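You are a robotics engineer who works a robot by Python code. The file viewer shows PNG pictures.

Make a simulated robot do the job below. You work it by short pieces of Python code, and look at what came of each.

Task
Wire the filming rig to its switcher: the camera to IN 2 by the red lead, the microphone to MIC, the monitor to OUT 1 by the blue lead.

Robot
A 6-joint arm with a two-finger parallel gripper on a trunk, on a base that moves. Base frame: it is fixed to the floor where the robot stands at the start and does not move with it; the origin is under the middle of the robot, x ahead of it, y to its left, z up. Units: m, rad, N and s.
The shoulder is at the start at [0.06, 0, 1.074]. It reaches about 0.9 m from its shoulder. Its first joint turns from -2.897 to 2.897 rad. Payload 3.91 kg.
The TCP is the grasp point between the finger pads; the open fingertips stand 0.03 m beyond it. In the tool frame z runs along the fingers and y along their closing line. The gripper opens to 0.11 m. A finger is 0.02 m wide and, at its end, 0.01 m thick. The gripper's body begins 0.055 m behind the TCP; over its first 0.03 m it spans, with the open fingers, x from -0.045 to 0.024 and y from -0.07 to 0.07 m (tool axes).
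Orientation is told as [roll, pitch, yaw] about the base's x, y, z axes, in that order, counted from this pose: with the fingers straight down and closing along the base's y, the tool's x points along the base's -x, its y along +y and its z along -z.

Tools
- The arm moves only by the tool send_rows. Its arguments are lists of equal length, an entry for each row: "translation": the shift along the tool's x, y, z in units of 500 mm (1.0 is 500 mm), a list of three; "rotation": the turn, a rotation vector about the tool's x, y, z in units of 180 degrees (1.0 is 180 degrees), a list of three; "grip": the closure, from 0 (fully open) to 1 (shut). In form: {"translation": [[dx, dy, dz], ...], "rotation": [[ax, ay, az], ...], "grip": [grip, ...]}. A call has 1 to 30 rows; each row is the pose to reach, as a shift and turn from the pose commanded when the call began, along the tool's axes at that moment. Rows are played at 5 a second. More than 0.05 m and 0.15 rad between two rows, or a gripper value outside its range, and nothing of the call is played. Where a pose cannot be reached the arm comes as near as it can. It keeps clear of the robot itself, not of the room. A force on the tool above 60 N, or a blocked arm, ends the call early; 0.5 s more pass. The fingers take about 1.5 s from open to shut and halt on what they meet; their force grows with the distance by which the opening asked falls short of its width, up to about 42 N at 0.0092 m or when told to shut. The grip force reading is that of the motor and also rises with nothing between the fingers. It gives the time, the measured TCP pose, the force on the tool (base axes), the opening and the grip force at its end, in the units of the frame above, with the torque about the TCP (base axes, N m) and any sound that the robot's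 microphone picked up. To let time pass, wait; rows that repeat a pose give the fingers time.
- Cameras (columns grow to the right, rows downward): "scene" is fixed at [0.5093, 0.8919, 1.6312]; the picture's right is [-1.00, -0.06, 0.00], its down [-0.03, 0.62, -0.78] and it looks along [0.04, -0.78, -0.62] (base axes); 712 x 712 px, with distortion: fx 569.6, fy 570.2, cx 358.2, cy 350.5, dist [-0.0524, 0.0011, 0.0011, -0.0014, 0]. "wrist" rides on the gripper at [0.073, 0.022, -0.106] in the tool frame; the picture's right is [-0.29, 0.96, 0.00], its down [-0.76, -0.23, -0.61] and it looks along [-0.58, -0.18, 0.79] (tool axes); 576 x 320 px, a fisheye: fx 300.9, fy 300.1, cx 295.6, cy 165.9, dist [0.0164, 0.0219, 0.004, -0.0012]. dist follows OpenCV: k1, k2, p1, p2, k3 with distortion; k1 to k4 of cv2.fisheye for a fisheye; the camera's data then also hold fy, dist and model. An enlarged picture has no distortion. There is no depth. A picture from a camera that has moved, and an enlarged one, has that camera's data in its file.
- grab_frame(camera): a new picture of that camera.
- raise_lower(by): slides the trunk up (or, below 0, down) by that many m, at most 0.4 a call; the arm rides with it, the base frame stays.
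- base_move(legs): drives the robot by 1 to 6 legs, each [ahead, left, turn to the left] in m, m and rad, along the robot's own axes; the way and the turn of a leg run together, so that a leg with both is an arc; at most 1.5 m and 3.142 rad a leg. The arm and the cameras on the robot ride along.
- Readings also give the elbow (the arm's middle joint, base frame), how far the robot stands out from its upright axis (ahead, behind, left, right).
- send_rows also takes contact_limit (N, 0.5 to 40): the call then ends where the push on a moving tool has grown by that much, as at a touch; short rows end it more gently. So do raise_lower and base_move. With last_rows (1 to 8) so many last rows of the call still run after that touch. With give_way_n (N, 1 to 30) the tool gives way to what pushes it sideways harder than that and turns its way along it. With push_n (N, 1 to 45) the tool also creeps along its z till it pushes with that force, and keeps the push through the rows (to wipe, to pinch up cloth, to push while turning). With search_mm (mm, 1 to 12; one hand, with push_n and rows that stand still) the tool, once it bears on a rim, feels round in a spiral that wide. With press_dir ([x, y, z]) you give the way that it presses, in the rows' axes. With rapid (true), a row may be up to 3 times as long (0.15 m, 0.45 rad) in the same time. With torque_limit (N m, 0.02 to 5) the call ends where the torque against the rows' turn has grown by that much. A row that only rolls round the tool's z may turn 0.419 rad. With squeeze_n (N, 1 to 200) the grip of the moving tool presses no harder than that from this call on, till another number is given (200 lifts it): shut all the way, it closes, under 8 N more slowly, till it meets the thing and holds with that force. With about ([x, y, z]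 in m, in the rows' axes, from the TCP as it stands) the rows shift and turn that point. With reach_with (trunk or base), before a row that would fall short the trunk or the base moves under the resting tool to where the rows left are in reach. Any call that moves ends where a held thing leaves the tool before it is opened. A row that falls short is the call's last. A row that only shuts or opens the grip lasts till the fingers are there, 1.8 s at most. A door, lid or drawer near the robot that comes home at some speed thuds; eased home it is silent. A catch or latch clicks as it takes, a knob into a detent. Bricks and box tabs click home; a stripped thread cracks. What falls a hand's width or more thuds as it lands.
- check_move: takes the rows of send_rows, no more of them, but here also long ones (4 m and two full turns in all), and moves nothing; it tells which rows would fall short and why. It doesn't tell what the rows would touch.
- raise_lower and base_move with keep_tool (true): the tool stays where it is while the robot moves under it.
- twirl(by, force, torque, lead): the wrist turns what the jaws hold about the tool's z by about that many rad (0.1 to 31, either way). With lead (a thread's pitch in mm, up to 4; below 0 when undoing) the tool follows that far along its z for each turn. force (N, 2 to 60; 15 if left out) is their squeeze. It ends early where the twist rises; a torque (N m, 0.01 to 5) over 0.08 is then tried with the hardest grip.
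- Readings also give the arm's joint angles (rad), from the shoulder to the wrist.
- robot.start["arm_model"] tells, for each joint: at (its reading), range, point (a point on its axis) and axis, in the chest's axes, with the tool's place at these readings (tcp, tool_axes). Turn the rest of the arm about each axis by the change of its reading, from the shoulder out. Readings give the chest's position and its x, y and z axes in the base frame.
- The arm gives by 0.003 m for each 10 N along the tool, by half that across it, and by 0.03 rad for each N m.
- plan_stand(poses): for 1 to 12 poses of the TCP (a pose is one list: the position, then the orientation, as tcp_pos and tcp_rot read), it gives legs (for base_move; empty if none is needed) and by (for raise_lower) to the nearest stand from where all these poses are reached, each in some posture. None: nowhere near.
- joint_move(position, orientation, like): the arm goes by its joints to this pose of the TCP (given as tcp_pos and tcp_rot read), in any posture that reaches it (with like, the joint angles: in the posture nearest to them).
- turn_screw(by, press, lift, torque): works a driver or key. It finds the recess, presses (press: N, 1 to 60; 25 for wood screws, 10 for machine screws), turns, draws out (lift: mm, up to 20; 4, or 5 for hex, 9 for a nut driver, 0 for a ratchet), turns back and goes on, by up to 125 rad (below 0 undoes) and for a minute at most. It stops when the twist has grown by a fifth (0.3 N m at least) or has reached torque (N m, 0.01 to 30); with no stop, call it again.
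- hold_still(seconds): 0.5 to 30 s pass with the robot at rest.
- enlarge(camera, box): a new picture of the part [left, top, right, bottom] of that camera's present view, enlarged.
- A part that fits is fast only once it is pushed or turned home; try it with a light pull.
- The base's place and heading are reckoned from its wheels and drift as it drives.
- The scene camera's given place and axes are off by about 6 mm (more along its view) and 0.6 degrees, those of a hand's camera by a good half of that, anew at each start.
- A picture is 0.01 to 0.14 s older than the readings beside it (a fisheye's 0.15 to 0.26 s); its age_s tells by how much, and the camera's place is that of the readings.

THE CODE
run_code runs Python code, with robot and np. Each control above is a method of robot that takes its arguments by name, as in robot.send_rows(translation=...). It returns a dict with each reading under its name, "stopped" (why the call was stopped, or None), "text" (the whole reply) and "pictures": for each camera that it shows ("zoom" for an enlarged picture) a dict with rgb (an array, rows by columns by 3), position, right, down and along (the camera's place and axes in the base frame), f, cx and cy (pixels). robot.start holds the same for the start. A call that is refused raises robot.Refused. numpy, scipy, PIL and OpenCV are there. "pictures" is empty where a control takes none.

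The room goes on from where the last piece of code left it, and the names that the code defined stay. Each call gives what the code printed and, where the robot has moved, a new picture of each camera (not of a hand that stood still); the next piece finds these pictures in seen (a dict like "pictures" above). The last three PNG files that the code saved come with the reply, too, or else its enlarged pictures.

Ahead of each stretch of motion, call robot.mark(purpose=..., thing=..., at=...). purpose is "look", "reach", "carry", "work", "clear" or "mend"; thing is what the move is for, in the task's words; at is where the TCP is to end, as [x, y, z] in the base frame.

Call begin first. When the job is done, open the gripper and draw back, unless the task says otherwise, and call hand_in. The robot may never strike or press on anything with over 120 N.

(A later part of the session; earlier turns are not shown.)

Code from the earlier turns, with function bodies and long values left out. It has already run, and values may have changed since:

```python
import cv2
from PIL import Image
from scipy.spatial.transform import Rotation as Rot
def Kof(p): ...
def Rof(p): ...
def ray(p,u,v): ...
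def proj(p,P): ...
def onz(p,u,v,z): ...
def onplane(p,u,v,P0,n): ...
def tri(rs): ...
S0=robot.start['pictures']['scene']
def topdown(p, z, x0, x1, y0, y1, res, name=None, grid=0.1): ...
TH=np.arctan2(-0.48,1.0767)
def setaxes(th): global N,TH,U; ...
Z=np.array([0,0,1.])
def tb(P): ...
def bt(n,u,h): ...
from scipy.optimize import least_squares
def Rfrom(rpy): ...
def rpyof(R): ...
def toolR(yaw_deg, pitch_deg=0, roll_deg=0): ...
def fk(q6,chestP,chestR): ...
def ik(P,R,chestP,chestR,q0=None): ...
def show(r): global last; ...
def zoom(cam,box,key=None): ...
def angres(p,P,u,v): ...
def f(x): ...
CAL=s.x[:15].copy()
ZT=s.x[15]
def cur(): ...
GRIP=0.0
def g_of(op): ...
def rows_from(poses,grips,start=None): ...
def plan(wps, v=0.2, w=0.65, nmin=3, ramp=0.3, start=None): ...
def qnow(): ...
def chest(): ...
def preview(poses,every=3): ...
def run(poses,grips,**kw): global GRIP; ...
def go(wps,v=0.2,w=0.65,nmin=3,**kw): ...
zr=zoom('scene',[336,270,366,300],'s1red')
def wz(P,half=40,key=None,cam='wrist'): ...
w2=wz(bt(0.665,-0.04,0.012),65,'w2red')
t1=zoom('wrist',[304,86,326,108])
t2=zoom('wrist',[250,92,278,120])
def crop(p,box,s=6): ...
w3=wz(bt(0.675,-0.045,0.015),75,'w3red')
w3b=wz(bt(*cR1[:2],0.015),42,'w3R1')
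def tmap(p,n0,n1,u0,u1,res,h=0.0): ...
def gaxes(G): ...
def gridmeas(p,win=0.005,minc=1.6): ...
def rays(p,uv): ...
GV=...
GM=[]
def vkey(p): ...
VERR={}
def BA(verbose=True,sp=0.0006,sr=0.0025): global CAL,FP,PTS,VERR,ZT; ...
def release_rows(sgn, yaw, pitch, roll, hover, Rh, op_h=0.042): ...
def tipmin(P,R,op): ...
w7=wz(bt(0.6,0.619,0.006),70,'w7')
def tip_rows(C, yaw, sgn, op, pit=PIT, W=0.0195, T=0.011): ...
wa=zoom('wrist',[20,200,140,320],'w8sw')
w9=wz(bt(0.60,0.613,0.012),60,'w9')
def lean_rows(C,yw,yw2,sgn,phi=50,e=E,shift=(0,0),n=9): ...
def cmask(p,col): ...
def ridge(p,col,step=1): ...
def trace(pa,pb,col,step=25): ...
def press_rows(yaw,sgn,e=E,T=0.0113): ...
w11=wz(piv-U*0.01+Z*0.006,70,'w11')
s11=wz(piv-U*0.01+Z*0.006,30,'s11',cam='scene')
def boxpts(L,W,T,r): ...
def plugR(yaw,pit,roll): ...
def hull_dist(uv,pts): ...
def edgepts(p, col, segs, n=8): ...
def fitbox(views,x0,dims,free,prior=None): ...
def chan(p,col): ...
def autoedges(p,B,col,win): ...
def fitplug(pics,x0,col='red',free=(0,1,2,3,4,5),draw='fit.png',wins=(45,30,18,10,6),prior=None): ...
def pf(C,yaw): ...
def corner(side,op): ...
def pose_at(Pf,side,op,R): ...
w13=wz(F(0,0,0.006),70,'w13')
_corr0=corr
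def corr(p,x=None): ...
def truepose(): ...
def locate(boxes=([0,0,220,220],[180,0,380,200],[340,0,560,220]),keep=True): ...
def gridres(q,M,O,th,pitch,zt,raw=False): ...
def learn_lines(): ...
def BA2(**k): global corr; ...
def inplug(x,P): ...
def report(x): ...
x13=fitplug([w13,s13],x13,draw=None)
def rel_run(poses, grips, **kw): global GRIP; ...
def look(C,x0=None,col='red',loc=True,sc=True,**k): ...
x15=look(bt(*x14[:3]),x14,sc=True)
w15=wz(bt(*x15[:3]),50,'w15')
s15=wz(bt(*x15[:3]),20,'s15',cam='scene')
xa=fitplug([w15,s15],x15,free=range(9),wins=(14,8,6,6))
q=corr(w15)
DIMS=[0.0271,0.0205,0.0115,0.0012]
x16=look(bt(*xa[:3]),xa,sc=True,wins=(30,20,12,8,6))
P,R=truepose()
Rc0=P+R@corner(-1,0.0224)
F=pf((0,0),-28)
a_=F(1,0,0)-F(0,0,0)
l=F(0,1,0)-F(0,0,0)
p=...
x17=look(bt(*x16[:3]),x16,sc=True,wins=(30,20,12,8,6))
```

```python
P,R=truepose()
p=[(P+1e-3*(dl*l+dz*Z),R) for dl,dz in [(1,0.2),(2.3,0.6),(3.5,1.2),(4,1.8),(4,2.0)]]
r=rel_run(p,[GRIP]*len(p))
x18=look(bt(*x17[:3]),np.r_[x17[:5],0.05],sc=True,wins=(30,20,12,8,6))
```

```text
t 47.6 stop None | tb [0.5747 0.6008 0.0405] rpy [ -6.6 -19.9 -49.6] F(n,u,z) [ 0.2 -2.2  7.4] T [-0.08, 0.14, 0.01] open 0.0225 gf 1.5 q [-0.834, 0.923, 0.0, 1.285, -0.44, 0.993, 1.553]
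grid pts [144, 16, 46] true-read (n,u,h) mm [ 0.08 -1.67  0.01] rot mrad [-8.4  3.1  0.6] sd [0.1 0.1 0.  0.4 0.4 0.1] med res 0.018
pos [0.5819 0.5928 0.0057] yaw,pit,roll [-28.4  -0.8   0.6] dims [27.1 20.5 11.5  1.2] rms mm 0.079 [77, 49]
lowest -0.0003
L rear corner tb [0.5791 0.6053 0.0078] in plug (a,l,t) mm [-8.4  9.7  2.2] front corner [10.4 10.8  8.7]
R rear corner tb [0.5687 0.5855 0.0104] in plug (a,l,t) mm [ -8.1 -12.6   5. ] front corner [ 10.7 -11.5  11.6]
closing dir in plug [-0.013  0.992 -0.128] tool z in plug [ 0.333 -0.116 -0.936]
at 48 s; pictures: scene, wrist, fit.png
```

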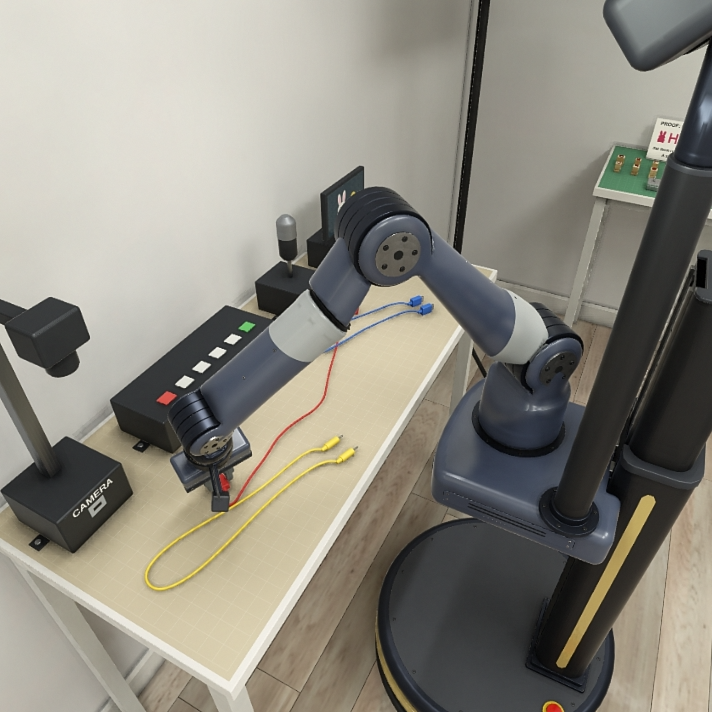

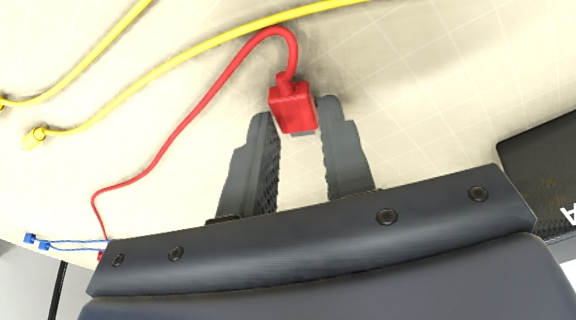

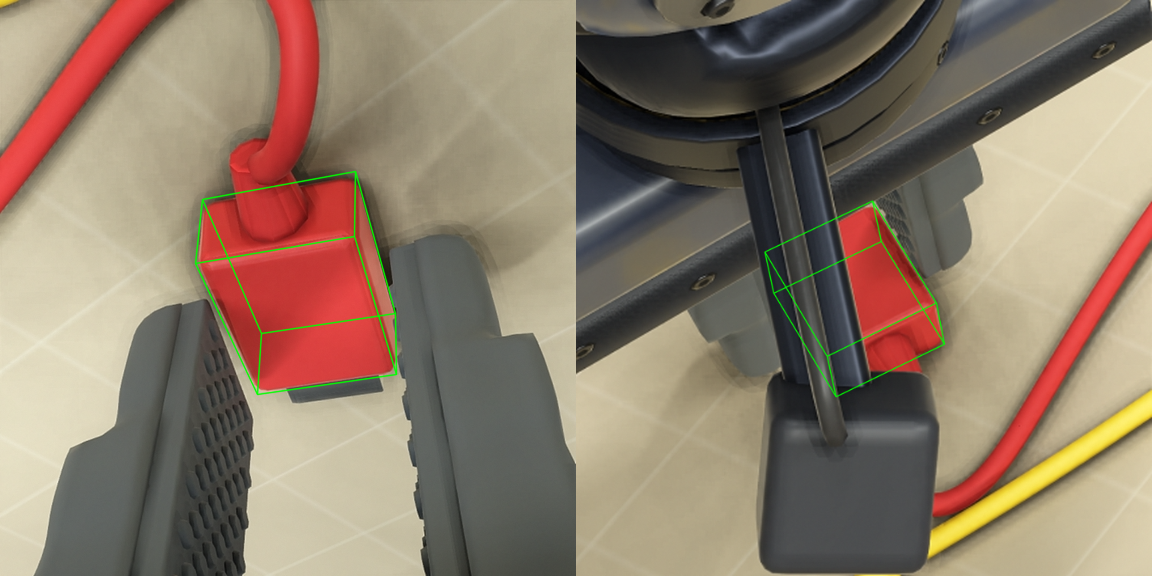

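```python
for _ in range(3): GV.pop();GM.pop()
VERR.pop(tuple(np.round(last['tcp_pos'],4)))
r=show(robot.hold_still(seconds=0.5));print([l_ for l_ in r['text'].split('\n') if 'mean' in l_])
x18=look(bt(*x18[:3]),x18,sc=True,wins=(20,12,8,6),draw=None)
w18=wz(bt(*x18[:3])-a_*0.004,42,'w18');P,R=truepose();q=corr(w18);im=w18['rgb'].copy()
for s_ in(1,-1):
    uv=proj(q,[P+R@np.array(v_) for v_ in [(0.01,s_*0.01125,0.0),(0.01,s_*0.01125,0.03),(-0.01,s_*0.01125,0.03)]]).round().astype(np.int32);cv2.polylines(im,[uv],False,(0,255,255),1,cv2.LINE_AA)
Image.fromarray(cv2.resize(im,None,fx=1.6,fy=1.6)).save('c.png')
```

```text
t 48.1 stop None | tb [0.5747 0.6009 0.0405] rpy [ -6.6 -19.8 -49.7] F(n,u,z) [-0.4 -2.8  7.1] T [-0.14, 0.13, -0.02] open 0.0225 gf 1.6 q [-0.834, 0.923, 0.0, 1.285, -0.44, 0.991, 1.553]
['mean force: [-2.28, -2.39, 7.37]']
grid pts [178, 16, 43] true-read (n,u,h) mm [ 0.06 -1.79  0.12] rot mrad [-3.6 -0.2  1. ] sd [0.1 0.1 0.  0.3 0.4 0.1] med res 0.027
pos [0.582  0.593  0.0057] yaw,pit,roll [-28.5  -0.9   0.7] dims [27.1 20.5 11.5  1.2] rms mm 0.09 [77, 49]
lowest -0.0004
L rear corner tb [0.5791 0.6055 0.008 ] in plug (a,l,t) mm [-8.4  9.7  2.3] front corner [10.4 10.8  8.8]
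R rear corner tb [0.5687 0.5857 0.0105] in plug (a,l,t) mm [ -8.1 -12.6   5.1] front corner [ 10.8 -11.5  11.6]
closing dir in plug [-0.014  0.992 -0.123] tool z in plug [ 0.329 -0.112 -0.938]
at 48 s; pictures: scene, wrist, c.png
```

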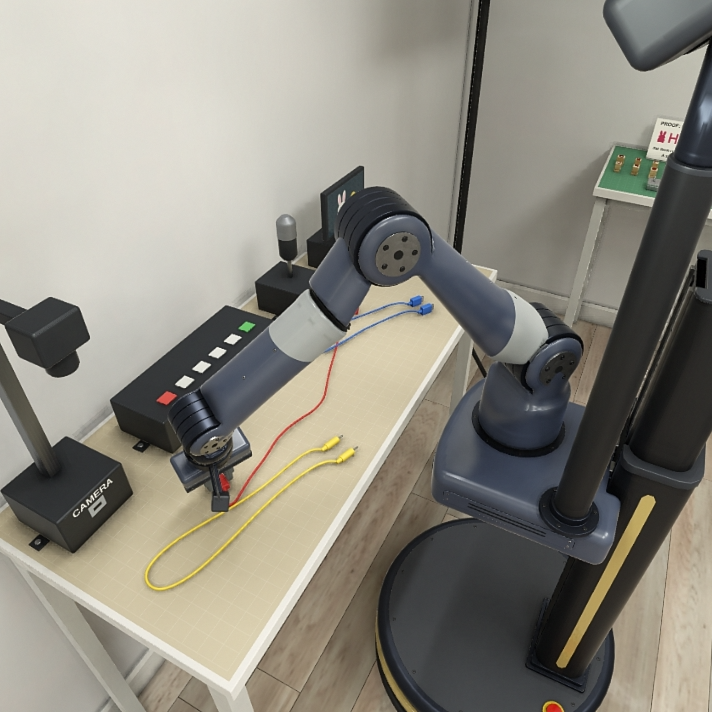

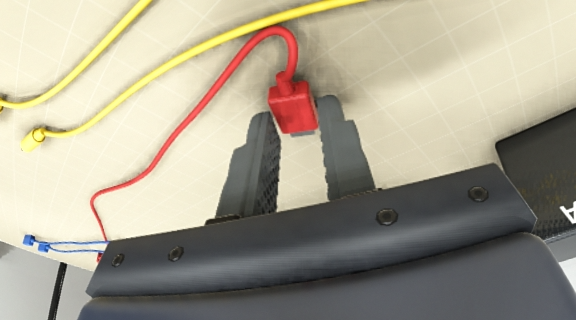

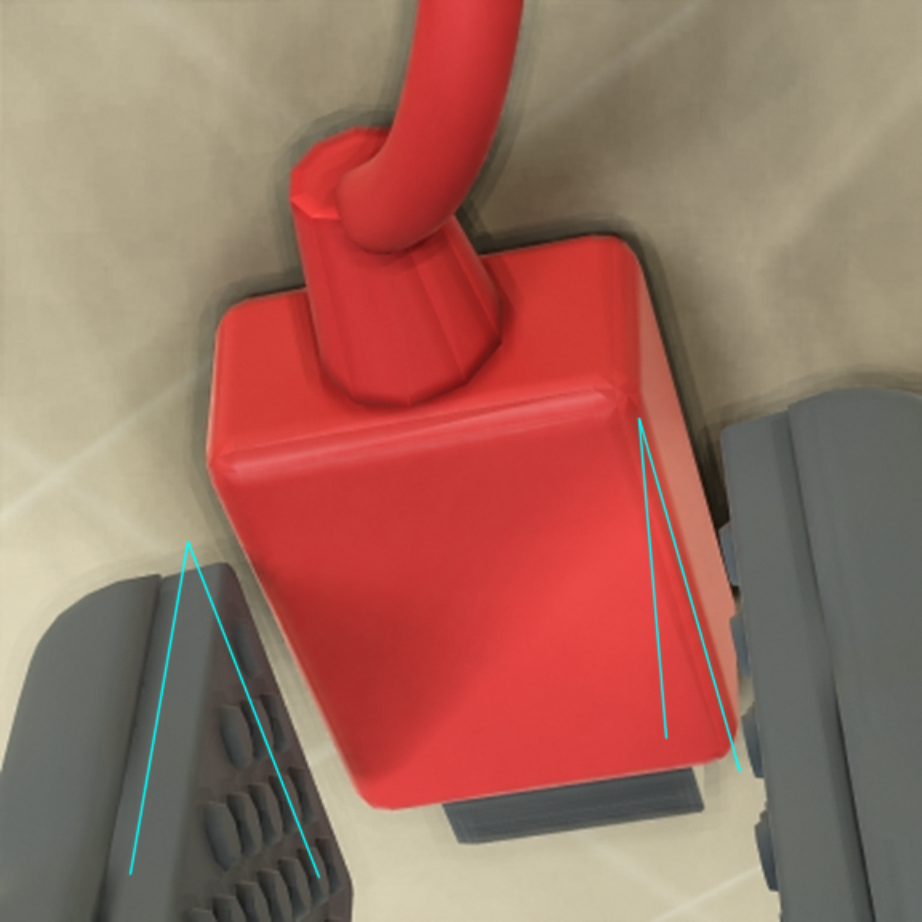

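```python
for nm,p_ in dict(w2=w2,w3=w3,w9=w9,w13=w13,w15=w15,w18=w18).items():
    Rt=Rfrom(p_['tcp_rot']);print(nm,(Rt.T@(p_['position']-p_['tcp_pos'])*1e3).round(2),(Rt.T@Rof(p_))[:,2].round(4),(Rt.T@Rof(p_))[:,0].round(4),p_['f'],p_['cx'],p_['cy'])
print(R, Rfrom(last['tcp_rot']),P,last['tcp_pos'],VERR[vkey(w18)],CAL)
for p_ in (w15,w18):
    Pp,Rp=p_['tcp_pos'],Rfrom(p_['tcp_rot']);print(proj(_corr0(p_),[Pp+Rp@np.array([0.01,s_*0.01125,0.029]) for s_ in(1,-1)]))
```

```text
w2 [  72.66   20.89 -104.7 ] [-0.581  -0.1787  0.7941] [-0.2922  0.9563  0.0014] 1176.3 388.2 646.2
w3 [  72.48   22.19 -104.09] [-0.5814 -0.1773  0.7941] [-0.2903  0.9569  0.0011] 1058.5 401.3 476.0
w9 [  73.52   20.96 -105.37] [-0.5828 -0.1771  0.793 ] [-0.2894  0.9572  0.0011] 1365.7 285.9 524.3
w13 [  73.43   21.71 -102.67] [-0.5827 -0.1793  0.7926] [-0.29    0.957   0.0032] 1126.0 205.8 552.2
w15 [  72.93   21.31 -104.46] [-0.5819 -0.177   0.7937] [-0.2891  0.9573  0.0015] 1631.9 331.9 613.0
w18 [  72.12   23.44 -106.03] [-0.5811 -0.1759  0.7946] [-0.2913  0.9566 -0.0013] 1941.7 312.1 711.1
[[-0.6099  0.7818  0.1297]
 [ 0.7155  0.6136 -0.3341]
 [-0.3408 -0.111  -0.9336]] [[-0.6088  0.7825  0.1305]
 [ 0.7172  0.6132 -0.3311]
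 [-0.3391 -0.1079 -0.9345]] [0.7693 0.3122 0.9009] [0.77, 0.3139, 0.9008] [-0.0007 -0.0017  0.0001 -0.0033  0.0013  0.001 ] [-0.0007  0.0047  0.0033  0.0029 -0.0017 -0.0021 -0.0012 -0.0014 -0.0009
 -0.0006  0.0028 -0.0116 -0.0001 -0.0005 -0.0006]
[[434.3418 246.961 ]
 [193.469  311.0144]]
[[399.4399 266.9151]
 [116.168  343.7323]]
at 48 s; pictures: none, as the robot has not moved
```

```python
FING=[(t1,+1,0.032,368,283),(t2,-1,0.032,266,345),(w15,1,0.0223,446,240),(w15,-1,0.0223,190,311),(w9,1,0.0331,433,199),(w9,-1,0.0331,121,285),(w3b,1,0.032,479,224),(w3b,-1,0.032,47,339),(w11,1,0.0447,257,265),(w7,1,0.0419,441,311),(w7,-1,0.0419,120,398),(w18,1,0.0225,451,269),(w18,-1,0.0225,141,352)]
def handeye():
    global TCT,RCT,FP
    seenk={}
    for p_,M in zip(GV,GM):
        if p_['cam']=='wrist' and not p_.get('old') and len(M)>=10 and vkey(p_) in VERR: seenk[vkey(p_)]=p_
    Rn=Rfrom(w2['tcp_rot']).T@Rof(w2)
    def f(x):
        Rc=Rot.from_rotvec(x[3:6]).as_matrix()@Rn;r=[x[6:9]/np.array([0.0004,0.001,0.001])]
        for p_ in seenk.values():
            q=corr(p_);Rt=Rof(q)@Rc.T;Pt=q['position']-Rt@x[:3]
            r+=[(Pt-p_['tcp_pos'])/0.0008,Rot.from_matrix(Rt@Rfrom(p_['tcp_rot']).T).as_rotvec()/0.002]
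        for p_,sg,op,u,v in FING:
            d=Rc@np.array([(u-p_['cx'])/p_['f'],(v-p_['cy'])/p_['f'],1]);e=np.array([0.01+x[6],sg*(op/2+x[7]),0.03+x[8]])-x[:3]
            r.append(np.cross(d/np.linalg.norm(d),e/np.linalg.norm(e))/0.001)
        return np.concatenate(r)
    s=least_squares(f,np.r_[0.072,0.021,-0.106,np.zeros(6)],x_scale=0.001);TCT=s.x[:3];RCT=Rot.from_rotvec(s.x[3:6]).as_matrix()@Rn;FP=s.x[6:]
    print(len(seenk),'views',s.cost,(s.x*1e3).round(2),'sd',(np.sqrt(np.diag(np.linalg.inv(s.jac.T@s.jac)))*1e3).round(2))
    print((s.fun[3:3+6*len(seenk)].reshape(-1,6)*[.8,.8,.8,2,2,2]).round(1));print(np.abs(s.fun[3+6*len(seenk):]).max())
handeye()
def toolof(p_):
    q=corr(p_);Rt=Rof(q)@RCT.T;return q['position']-Rt@TCT,Rt
def truepose():
    k=tuple(np.round(last['tcp_pos'],4))
    for p_ in GV[::-1]:
        if p_['cam']=='wrist' and vkey(p_)==k and k in VERR: return toolof(p_)
    return cur()
for nm,p_,x_,op in [('13',w13,x13,0.0123),('15',w15,xa,0.0223),('18',w18,x18,0.0225)]:
    P,R=toolof(p_);print(nm,[(inplug(x_,P+R@corner(s_,op))*1e3).round(1) for s_ in(1,-1)])
report(x18)
```

```text
11 views 24.622403379039106 [  71.14   19.58 -105.76   -0.73    1.98  -13.9    -0.72    0.92   -0.72] sd [0.23 0.13 0.24 0.6  0.6  0.59 0.29 0.09 0.62]
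[[ 0.7  0.   0.1  0.6 -1.1 -0.6]
 [-0.2  0.2  0.1  0.3  0.5 -1.6]
 [-0.  -0.   0.9  0.7  1.2  0.3]
 [ 1.9  1.1  0.6 -2.1 -1.2  0.4]
 [ 1.3  0.4 -0.2 -0.7 -0.9  0.5]
 [ 0.4  0.2 -1.4 -1.1 -1.6 -0.1]
 [ 0.7 -0.2 -1.  -0.4 -1.1  0.8]
 [-0.1  0.3  0.2  0.3  0.8  0.5]
 [ 0.3  1.   0.8  2.1 -0.1 -1.2]
 [ 0.9  0.5  1.1  0.2  1.8  0.7]
 [ 1.3  0.2  0.8 -0.8 -0.5  0.5]]
1.1582350757440851
13 [array([-7.1, -3.3,  4.7]), array([ -6.2, -15.5,   3.7])]
15 [array([-7.4, 16.3,  0.7]), array([-7.8, -5.3,  6. ])]
18 [array([-8.7, 12.6,  3. ]), array([-8.4, -9.8,  5.7])]
L rear corner tb [0.5803 0.6082 0.0087] in plug (a,l,t) mm [-8.7 12.6  3. ] front corner [10.2 13.6  9.5]
R rear corner tb [0.5698 0.5884 0.0112] in plug (a,l,t) mm [-8.4 -9.8  5.7] front corner [10.5 -8.7 12.2]
closing dir in plug [-0.013  0.993 -0.12 ] tool z in plug [ 0.328 -0.109 -0.938]
at 48 s; pictures: none, as the robot has not moved
```

```python
def crun(poses,grips,base=None,**kw):
    global GRIP,CMD
    b=CMD if base is None else base
    r=robot.send_rows(**rows_from(poses,grips,b),**kw);GRIP=float(grips[-1]);show(r)
    CMD=poses[-1] if r['stopped'] is None else None
    extra=[l_ for l_ in r['text'].split('\n') if l_.split(':')[0] not in ('clock','tcp_pos','tcp_rot','contact_force','ft_torque','opening','grasp_force','joint angles','elbow','trunk travel left (down, up)','robot x, y, heading','stands out','chest position','chest axes',"joints allow a turn about the tool's z of")]
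    if extra: print(extra)
    return r
def lag():
    P,R=truepose();print('true - cmd mm (n,u,h)',((tb(P)-tb(CMD[0]))*1e3).round(2),'deg',np.degrees(Rot.from_matrix(R@CMD[1].T).as_rotvec()).round(2))
P,R=truepose();CMD=(P+0.0022*R[:,2]+0.0005*l,R)
F=pf(x18[:2],-28.5)
p=[pose_at(F(-0.0085,ll*1e-3,h*1e-3),-1,0.0225,toolR(-28.5,20,ro)) for ll,h,ro in [(-9.8,11.2,-6.5),(-9.9,12.3,-6.5),(-10.9,12.3,-6),(-11.5,12,-5),(-11.5,10,-4),(-11.4,7,-2.5),(-11.3,4,-1),(-11.25,2.2,0),(-11.25,1.6,0),(-11.25,1.5,0)]]
r=crun(p,[GRIP]*len(p))
x19=look(bt(*x18[:3]),x18,sc=False,wins=(30,20,12,8,6));lag()
```

```text
t 50.1 stop None | tb [0.5734 0.5992 0.0425] rpy [  0.2 -20.2 -52.9] F(n,u,z) [-0.2 -2.4 23.3] T [-0.22, 0.2, 0.01] open 0.0222 gf 1.0 q [-0.826, 0.876, 0.0, 1.379, -0.461, 0.848, 1.627]
grid pts [117, 12, 52] true-read (n,u,h) mm [-0.84 -0.39  0.18] rot mrad [-1.2 -0.1  0.6] sd [0.1 0.1 0.  0.3 0.3 0.2] med res 0.019
pos [0.5818 0.5931 0.0056] yaw,pit,roll [-28.8  -1.7   0.8] dims [27.1 20.5 11.5  1.2] rms mm 0.1 [74]
lowest -0.0007
L rear corner tb [0.5795 0.609  0.0109] in plug (a,l,t) mm [-9.5 13.   5.5] front corner [ 9.5 13.1 11.8]
R rear corner tb [0.5689 0.5895 0.0108] in plug (a,l,t) mm [-9.4 -9.2  5.7] front corner [ 9.6 -9.1 12. ]
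closing dir in plug [-0.003  1.    -0.009] tool z in plug [ 0.318 -0.007 -0.948]
true - cmd mm (n,u,h) [-0.47  2.18  9.37] deg [ 0.01 -0.32 -0.15]
at 50 s; pictures: scene, wrist, fit.png
```

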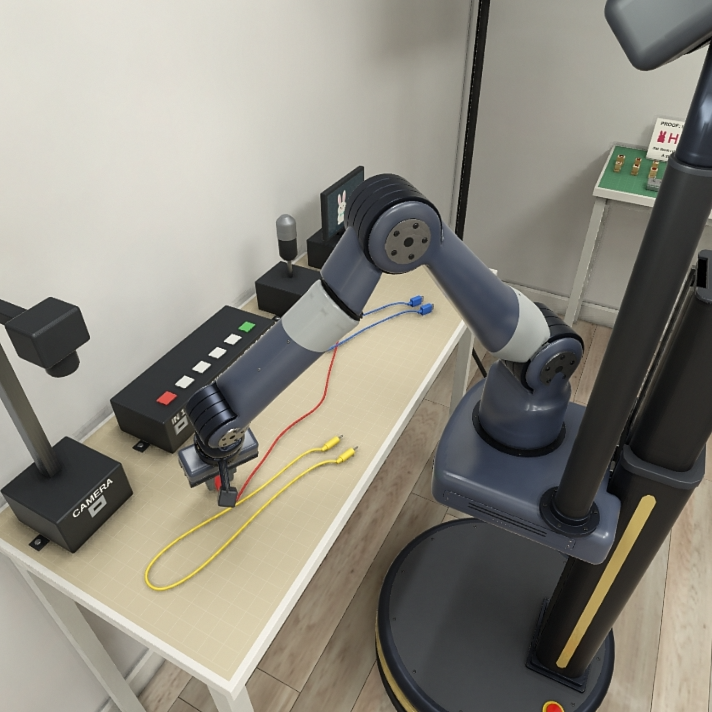

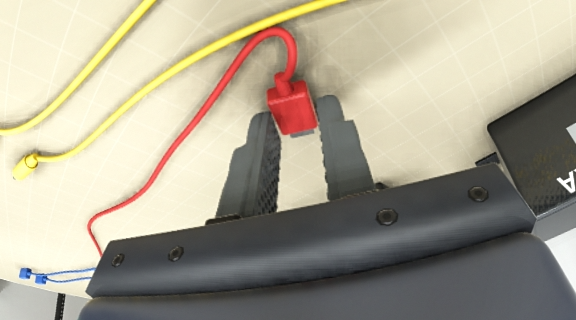

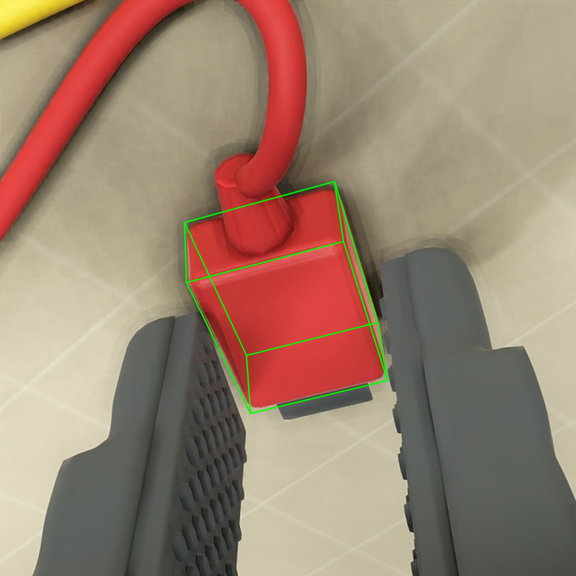

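```python
F=pf(x19[:2],-28.7)
p=[pose_at(F(-0.0085,ll*1e-3,h*1e-3),-1,0.0223,toolR(-28.7,20,ro)) for ll,h,ro in [(-11.2,6,-0.5),(-11.2,10,-2),(-11.2,12.2,-5),(-12.2,12.4,-7.5),(-14,12.4,-8),(-15.6,12.2,-8),(-16,12,-8),(-16,12,-8)]]
r=crun(p,[GRIP]*len(p))
x20=look(bt(*x19[:3]),x19,sc=True,wins=(30,20,12,8,6));lag()
```

```text
t 51.8 stop None | tb [0.5714 0.5971 0.0398] rpy [ -8.4 -19.5 -50.2] F(n,u,z) [-0.   1.1  0.8] T [-0.03, 0.01, 0.01] open 0.0223 gf 0.0 q [-0.834, 0.929, 0.0, 1.276, -0.429, 1.03, 1.555]
grid pts [227, 15, 45] true-read (n,u,h) mm [-0.55 -1.24 -1.34] rot mrad [-1.2  1.7 -0.2] sd [0.  0.1 0.  0.2 0.2 0.1] med res 0.025
pos [0.5814 0.5891 0.0045] yaw,pit,roll [-28.   -0.9   1.8] dims [27.1 20.5 11.5  1.2] rms mm 0.278 [70, 53]
lowest -0.0017
L rear corner tb [0.577  0.6043 0.0081] in plug (a,l,t) mm [-11.   11.4   3.4] front corner [ 7.9 12.3  9.8]
R rear corner tb [0.5663 0.5849 0.0112] in plug (a,l,t) mm [-11.3 -10.5   7.2] front corner [ 7.6 -9.7 13.5]
closing dir in plug [ 0.013  0.986 -0.169] tool z in plug [ 0.319 -0.164 -0.933]
true - cmd mm (n,u,h) [-0.12  1.66 -0.77] deg [ 0.32  0.16 -0.27]
at 52 s; pictures: scene, wrist, fit.png
```

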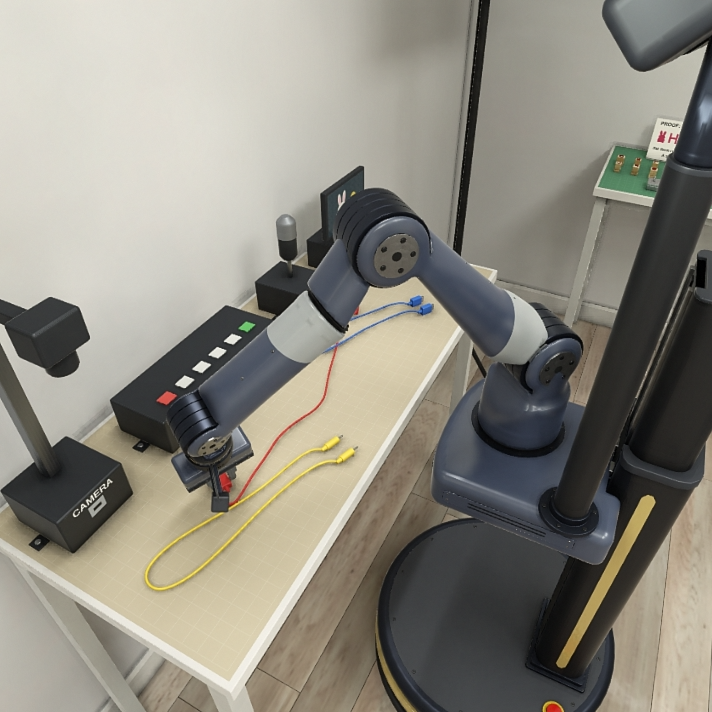

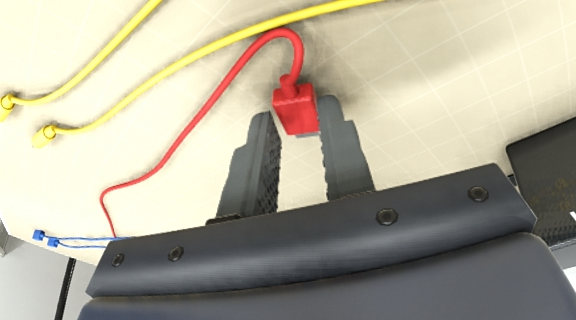

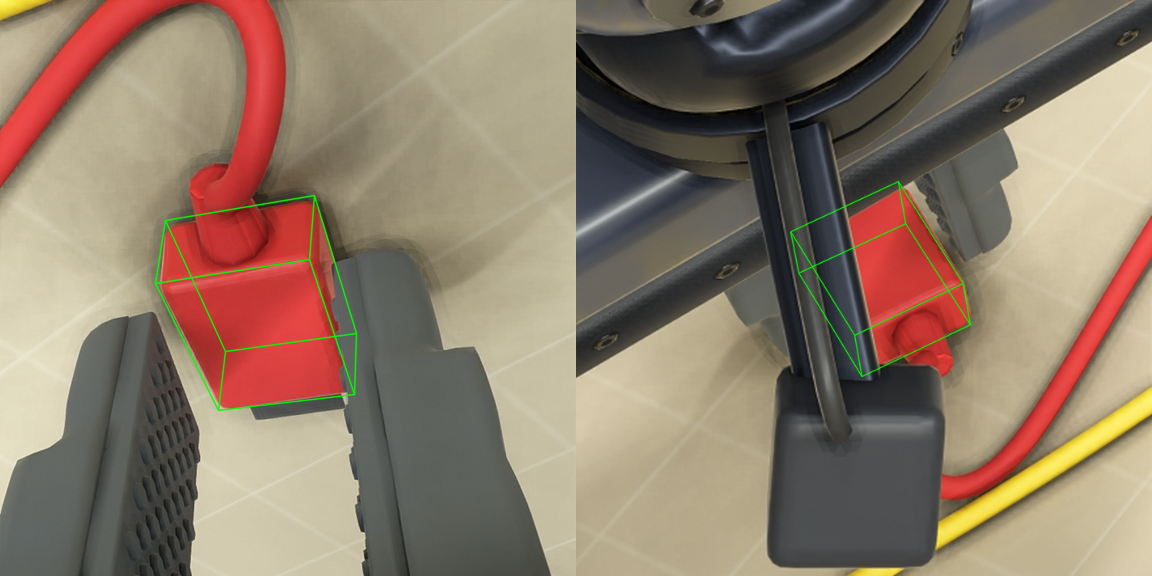

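```python
w20=wz(bt(*x20[:3]),60,'w20')
x20=fitplug([w20],np.r_[x20[:2],0.00575,x20[3],0,0],free=(0,1,3),wins=(20,12,8,6),draw=None);report(x20)
P,R=truepose();CMD=(P,R);yw=np.degrees(x20[3]);F=pf(x20[:2],yw);L0=inplug(x20,P+R@corner(1,0.0223));print(L0)
p=[pose_at(F(L0[0]+(-0.0085-L0[0])*s,L0[1]+dl*1e-3,h*1e-3),1,0.0223,toolR(yw,20,ro)) for s,dl,h,ro in [(0.2,0,7.3,-6),(0.5,0,5.8,-3.5),(0.8,0.2,4,-1.5),(1,0.4,2.4,0),(1,0.5,1.4,0),(1,0.5,1.2,0)]]
r=crun(p,[GRIP]*len(p),contact_limit=5)
x21=look(bt(*x20[:3]),x20,sc=False,wins=(20,12,8,6),free=(0,1,3))
if CMD is not None: lag()
```

```text
pos [0.5808 0.59   0.0057] yaw,pit,roll [-28.1   0.    0. ] dims [27.1 20.5 11.5  1.2] rms mm 0.099 [67]
lowest 0.0
L rear corner tb [0.577  0.6043 0.0081] in plug (a,l,t) mm [-10.1  10.7   2.4] front corner [ 8.8 11.4  9. ]
R rear corner tb [0.5663 0.5849 0.0112] in plug (a,l,t) mm [-10.4 -11.3   5.5] front corner [  8.4 -10.7  12.1]
closing dir in plug [ 0.015  0.99  -0.138] tool z in plug [ 0.334 -0.135 -0.933]
[-0.0101  0.0107  0.0024]
t 53.3 stop None | tb [0.5723 0.5932 0.033 ] rpy [  0.1 -19.8 -52.3] F(n,u,z) [ 0.4 -0.2 -0.5] T [0.02, 0.02, 0.02] open 0.0223 gf 0.0 q [-0.817, 0.88, 0.0, 1.403, -0.468, 0.817, 1.623]
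grid pts [71, 8, 47] true-read (n,u,h) mm [ 1.04 -1.79  0.93] rot mrad [-0.3 -0.2  0.3] sd [0.1 0.1 0.  0.5 0.5 0.3] med res 0.016
pos [0.5805 0.5885 0.0057] yaw,pit,roll [-30.9   0.    0. ] dims [27.1 20.5 11.5  1.2] rms mm 0.153 [75]
lowest 0.0
L rear corner tb [0.5781 0.6027 0.0022] in plug (a,l,t) mm [-9.4 10.9 -3.6] front corner [ 9.4 11.8  3.2]
R rear corner tb [0.5676 0.583  0.0021] in plug (a,l,t) mm [ -8.3 -11.4  -3.6] front corner [ 10.5 -10.4   3.2]
closing dir in plug [-0.049  0.999  0.002] tool z in plug [ 0.34   0.019 -0.94 ]
true - cmd mm (n,u,h) [-0.47 -1.33  0.93] deg [ 0.14 -0.05 -0.03]
at 53 s; pictures: scene, wrist, fit.png
```

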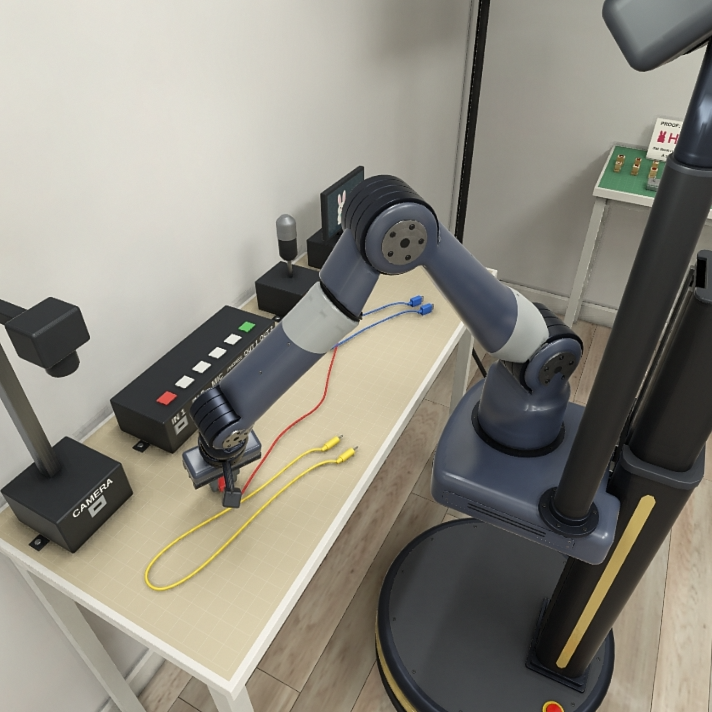

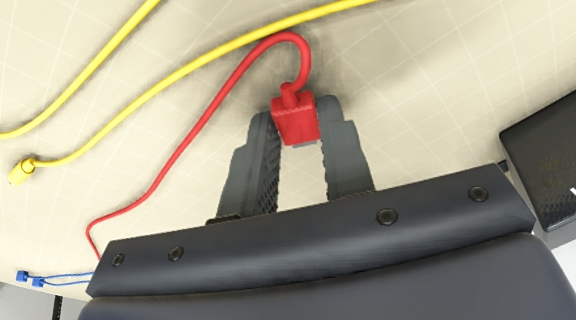

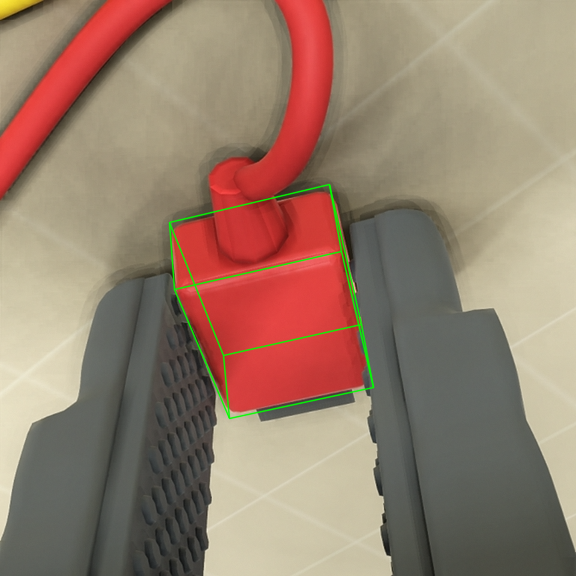

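```python
robot.mark(purpose='reach',thing='red lead, first plug',at=CMD[0].tolist())
r=crun([CMD,CMD],[1.0,1.0],squeeze_n=200)
x22=look(bt(*x21[:3]),x21,sc=True,wins=(20,12,8,6));lag()
for k,(u,v) in dict(IN2=(201,406.5),MIC=(220,388),OUT1=(253,357)).items(): print(k,tb(onplane(corr(S0),u,v,0.700*N,N)))
```

```text
t 54.1 stop None | tb [0.5724 0.5928 0.0332] rpy [ -0.1 -19.8 -52.2] F(n,u,z) [-0.6 -0.2  0.2] T [-0.02, -0.02, 0.03] open 0.0195 gf 42.4 q [-0.817, 0.88, 0.0, 1.403, -0.466, 0.819, 1.621]
['mean force: [0.03, 0.26, 0.1]']
grid pts [93, 7, 47] true-read (n,u,h) mm [ 1.45 -1.1   0.16] rot mrad [-1.   0.2  0.2] sd [0.1 0.1 0.  0.4 0.3 0.3] med res 0.017
pos [0.5803 0.5893 0.0066] yaw,pit,roll [-28.2   1.5  -0.4] dims [27.1 20.5 11.5  1.2] rms mm 0.102 [59, 14]
lowest 0.0004
L rear corner tb [0.5779 0.6017 0.0016] in plug (a,l,t) mm [-7.8  9.8 -5.2] front corner [10.8  9.8  2.2]
R rear corner tb [0.5688 0.5845 0.0016] in plug (a,l,t) mm [-7.8 -9.7 -5.3] front corner [10.9 -9.7  2. ]
closing dir in plug [-0.002  1.     0.007] tool z in plug [ 0.365  0.007 -0.931]
true - cmd mm (n,u,h) [ 0.05 -1.08  0.36] deg [ 0.08  0.05 -0.04]
IN2 [0.7    0.4901 0.0433]
MIC [0.7    0.4339 0.0435]
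OUT1 [0.7    0.3265 0.0416]
at 54 s; pictures: scene, wrist, fit.png
```

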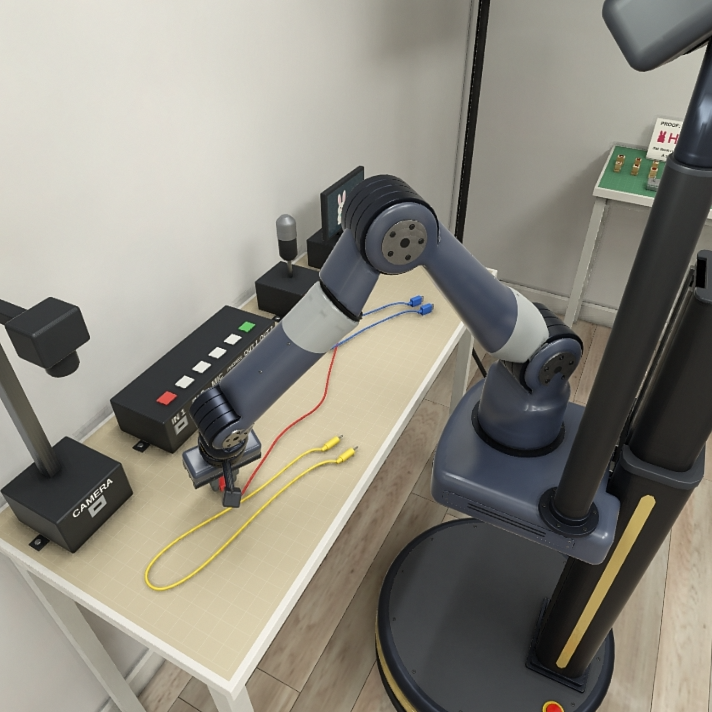

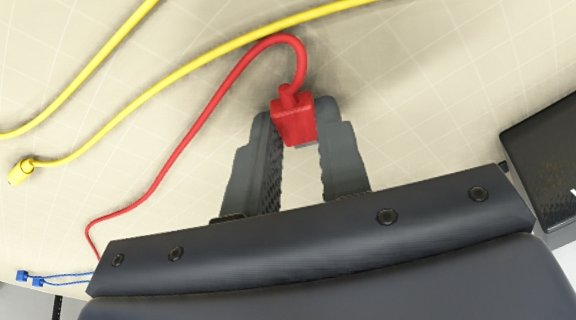

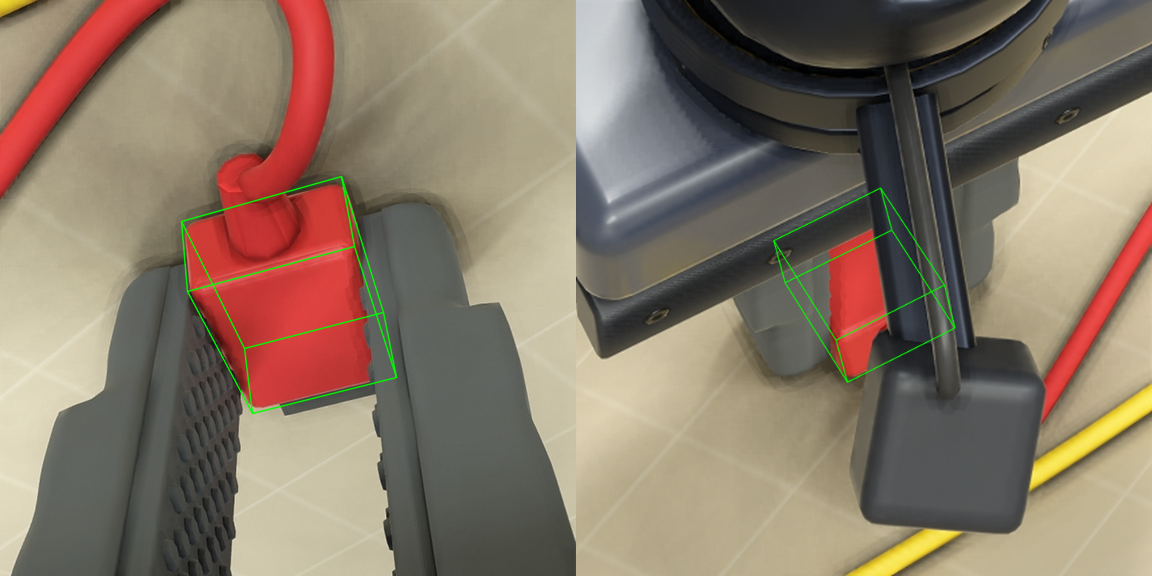

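```python
def sethold(x):
    global HC,HR
    P,R=truepose();HC=R.T@(bt(*x[:3])-P);HR=R.T@plugR(*x[3:6]);print('hold c',(HC*1e3).round(1),'pitch',np.degrees(np.arctan2(HR[2,0],-HR[0,0])).round(1))
def tool_for(n,u,h,yaw=0,pit=0,roll=0):
    R=plugR(np.radians(yaw),np.radians(pit),np.radians(roll))@HR.T;return bt(n,u,h)-R@HC,R
def cgo(wps,v=0.2,w=0.65,settle=1,dry=False,**kw):
    p,g=plan(wps,v,w,start=CMD)
    p=p+[p[-1]]*settle;g=np.r_[g,[g[-1]]*settle]
    if dry: preview(p);print(robot.check_move(**rows_from(p,g,CMD))['text']);return
    return crun(p,g,**kw)
x22m=x22.copy();x22m[2]=0.0061;x22m[4]=np.radians(0.7);x22m[5]=0;sethold(x22m)
CMD=truepose()
robot.mark(purpose='carry',thing='red lead to IN 2',at=tool_for(0.687,0.490,0.045)[0].tolist())
wps=[tool_for(0.585,0.583,0.028,-25),tool_for(0.625,0.51,0.05,-6),tool_for(0.662,0.490,0.045)]
r=cgo(wps,v=0.12)
locate();lag()
wA=wz(bt(0.69,0.487,0.045),60,'wA');sA=wz(bt(0.68,0.49,0.045),25,'sA',cam='scene');wA2=zoom('wrist',[100,100,280,280],'wA2')
```

```text
hold c [ 1.  -0.  28.4] pitch 20.6
t 56.6 stop None | tb [0.653  0.4897 0.0725] rpy [  0.  -21.1 -24.1] F(n,u,z) [ 0.5  0.6 -0.1] T [-0.04, 0.01, 0.03] open 0.02 gf 42.6 q [-0.506, 0.75, 0.0, 1.511, -0.323, 0.578, 0.75]
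grid pts [80, 15, 48] true-read (n,u,h) mm [-1.18  0.1   0.36] rot mrad [-3.1  1.1 -1.6] sd [0.1 0.1 0.  0.3 0.5 0.3] med res 0.019
true - cmd mm (n,u,h) [-1.93  1.14  0.6 ] deg [-0.23 -0.3  -0.19]
at 57 s; pictures: scene, wrist, 242_zoom.png, 244_zoom.png, 245_zoom.png
```

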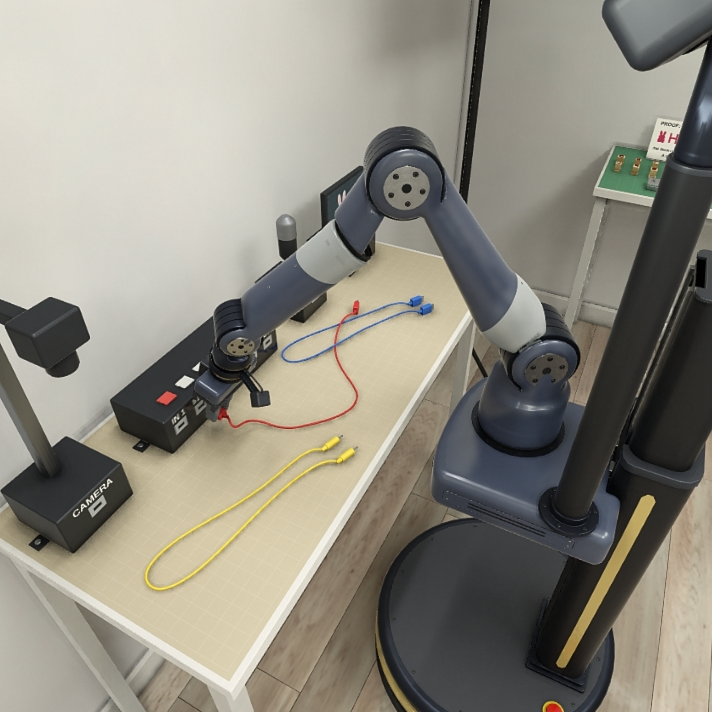

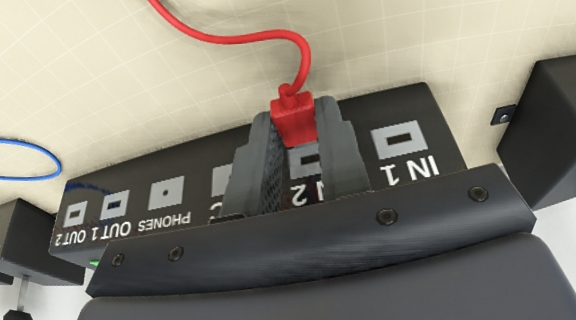

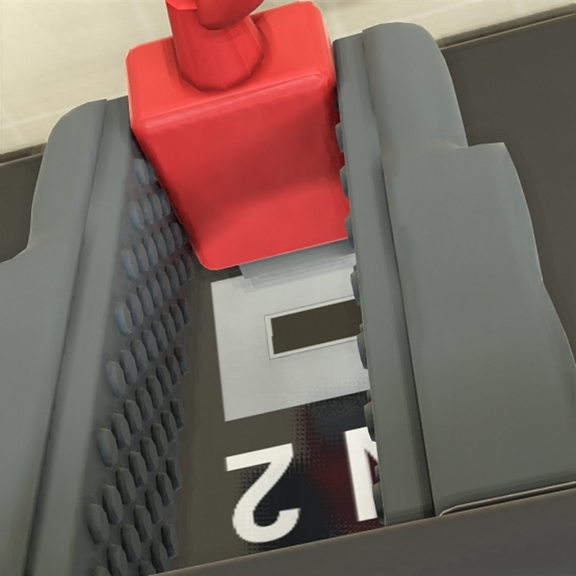

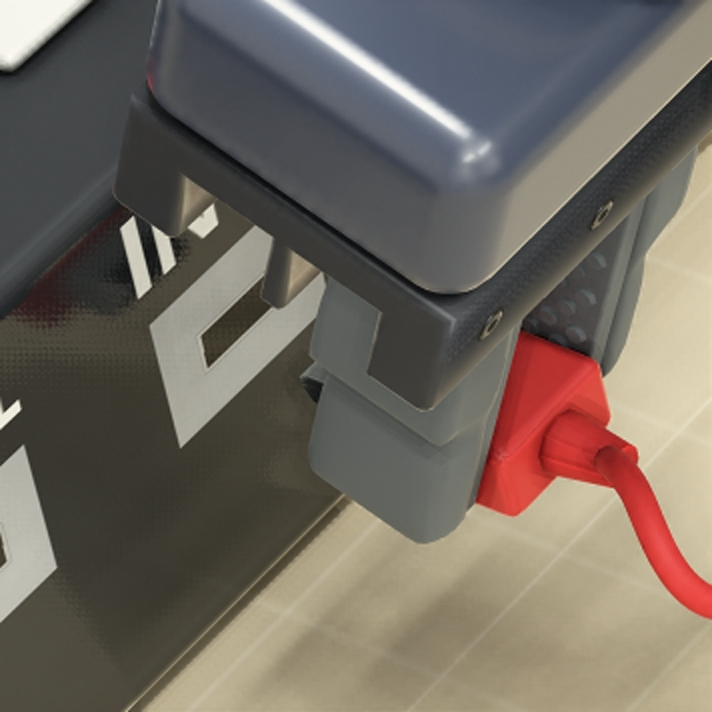

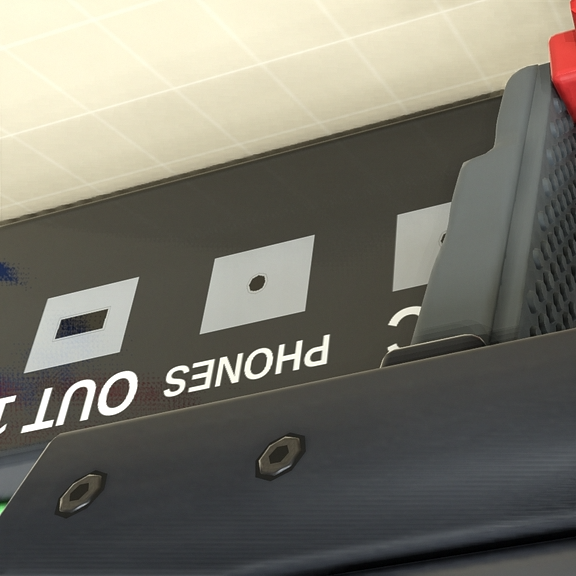

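```python
z20=zoom('scene',[189,394,213,418]);z21=zoom('scene',[241,345,265,369]);wA3=zoom('wrist',[355,100,445,190],'wA3')
def T2(*o):
    P,e=tri([ray(corr(p_),u,v) for p_,u,v in o]);return tb(P).round(4),np.round(np.max(e)*1e3,2)
print('IN2 BR',T2((wA,211,282),(z20,449,346)),'TR',T2((wA,225,420),(z20,419,215)))
print('OUT1 BL',T2((wA2,139,277),(z21,292,473),(wa,384,184)),'BR',T2((wA2,49,298),(z21,423,349),(wa,317,196)))
print('OUT1 TL',T2((wA2,121,352),(z21,272,347),(wa,368,249)),'TR',T2((wA2,22,372),(z21,405,222),(wa,296,260)))
for nf in (0.699,0.700,0.701):
    print(nf,[tb(onplane(corr(wA),u,v,nf*N,N)).round(4)[1:] for u,v in [(211,282),(225,420),(270,319),(273,354)]])
print('foot',tb(onz(corr(wA2),250,160,ZT)),tb(onz(corr(wA2),480,98,ZT)))
P,R=truepose();c_=tb(P+R@HC);print('plug by hold',c_,np.degrees(Rot.from_matrix(Rot.from_rotvec([0,0,-TH]).as_matrix()@R@HR).as_euler('xyz'))[::-1])
Image.fromarray(wA3['rgb']).save('c.png')
```

```text
IN2 BR (array([0.6995, 0.4755, 0.0339]), np.float64(0.16)) TR (array([0.6995, 0.4755, 0.056 ]), np.float64(0.1))
OUT1 BL (array([0.6995, 0.3435, 0.034 ]), np.float64(0.24)) BR (array([0.6996, 0.3135, 0.0337]), np.float64(0.31))
OUT1 TL (array([0.6992, 0.3444, 0.0564]), np.float64(0.39)) TR (array([0.6992, 0.3136, 0.0559]), np.float64(0.24))
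0.699 [array([0.4756, 0.0345]), array([0.4755, 0.0564]), array([0.4831, 0.0427]), array([0.4829, 0.0482])]
0.7 [array([0.4753, 0.0338]), array([0.4753, 0.0558]), array([0.4829, 0.042 ]), array([0.4827, 0.0475])]
0.701 [array([0.4751, 0.033 ]), array([0.4751, 0.0552]), array([0.4827, 0.0413]), array([0.4825, 0.0469])]
foot [0.7025 0.3703 0.    ] [0.7019 0.4438 0.    ]
plug by hold [0.6602 0.4911 0.0457] [-0.1883 -0.3693 -0.0831]
at 57 s; pictures: c.png
```

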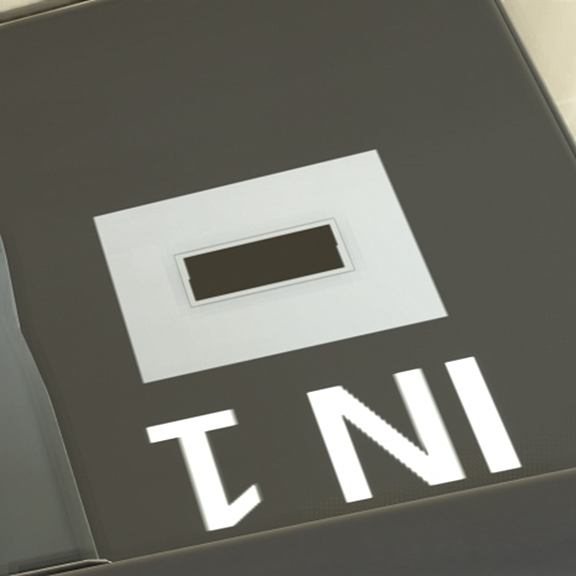

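```python
wB=wz(bt(0.660,0.491,0.046),60,'wB')
xh=np.r_[c_,np.radians([-0.19,-0.37,-0.08])]
xB=fitplug([wB,sA],xh,wins=(10,8,6),draw=None)
def drawplug(p_,x,blade=(0.009,0.014,0.0045),s=1.0):
    im=cv2.resize(p_['rgb'],None,fx=s,fy=s);Rp=plugR(*x[3:6]);C_=bt(*x[:3])
    for dims,off,col in [(np.array(DIMS[:3]),0,(0,255,0)),(np.array(blade),DIMS[0]/2+blade[0]/2,(0,255,255))]:
        Cn=(np.array([[i,j,k] for i in(1,-1) for j in(1,-1) for k in(1,-1)])*dims/2+[off,0,0])@Rp.T+C_;uv=(proj(corr(p_),Cn)+0.5)*s-0.5
        for i in range(8):
            for j in (1,2,4):
                if i^j>i: cv2.line(im,tuple((uv[i]*8).round().astype(int).tolist()),tuple((uv[i^j]*8).round().astype(int).tolist()),col,1,cv2.LINE_AA,3)
    return im
Image.fromarray(np.hstack([drawplug(wB,xh,s=712/576),drawplug(sA,xh)])).save('c.png')
```

```text
pos [0.661  0.4909 0.0457] yaw,pit,roll [-0.4 -0.4  0.2] dims [27.1 20.5 11.5  1.2] rms mm 0.177 [55, 38]
lowest 0.0398
at 57 s; pictures: c.png
```

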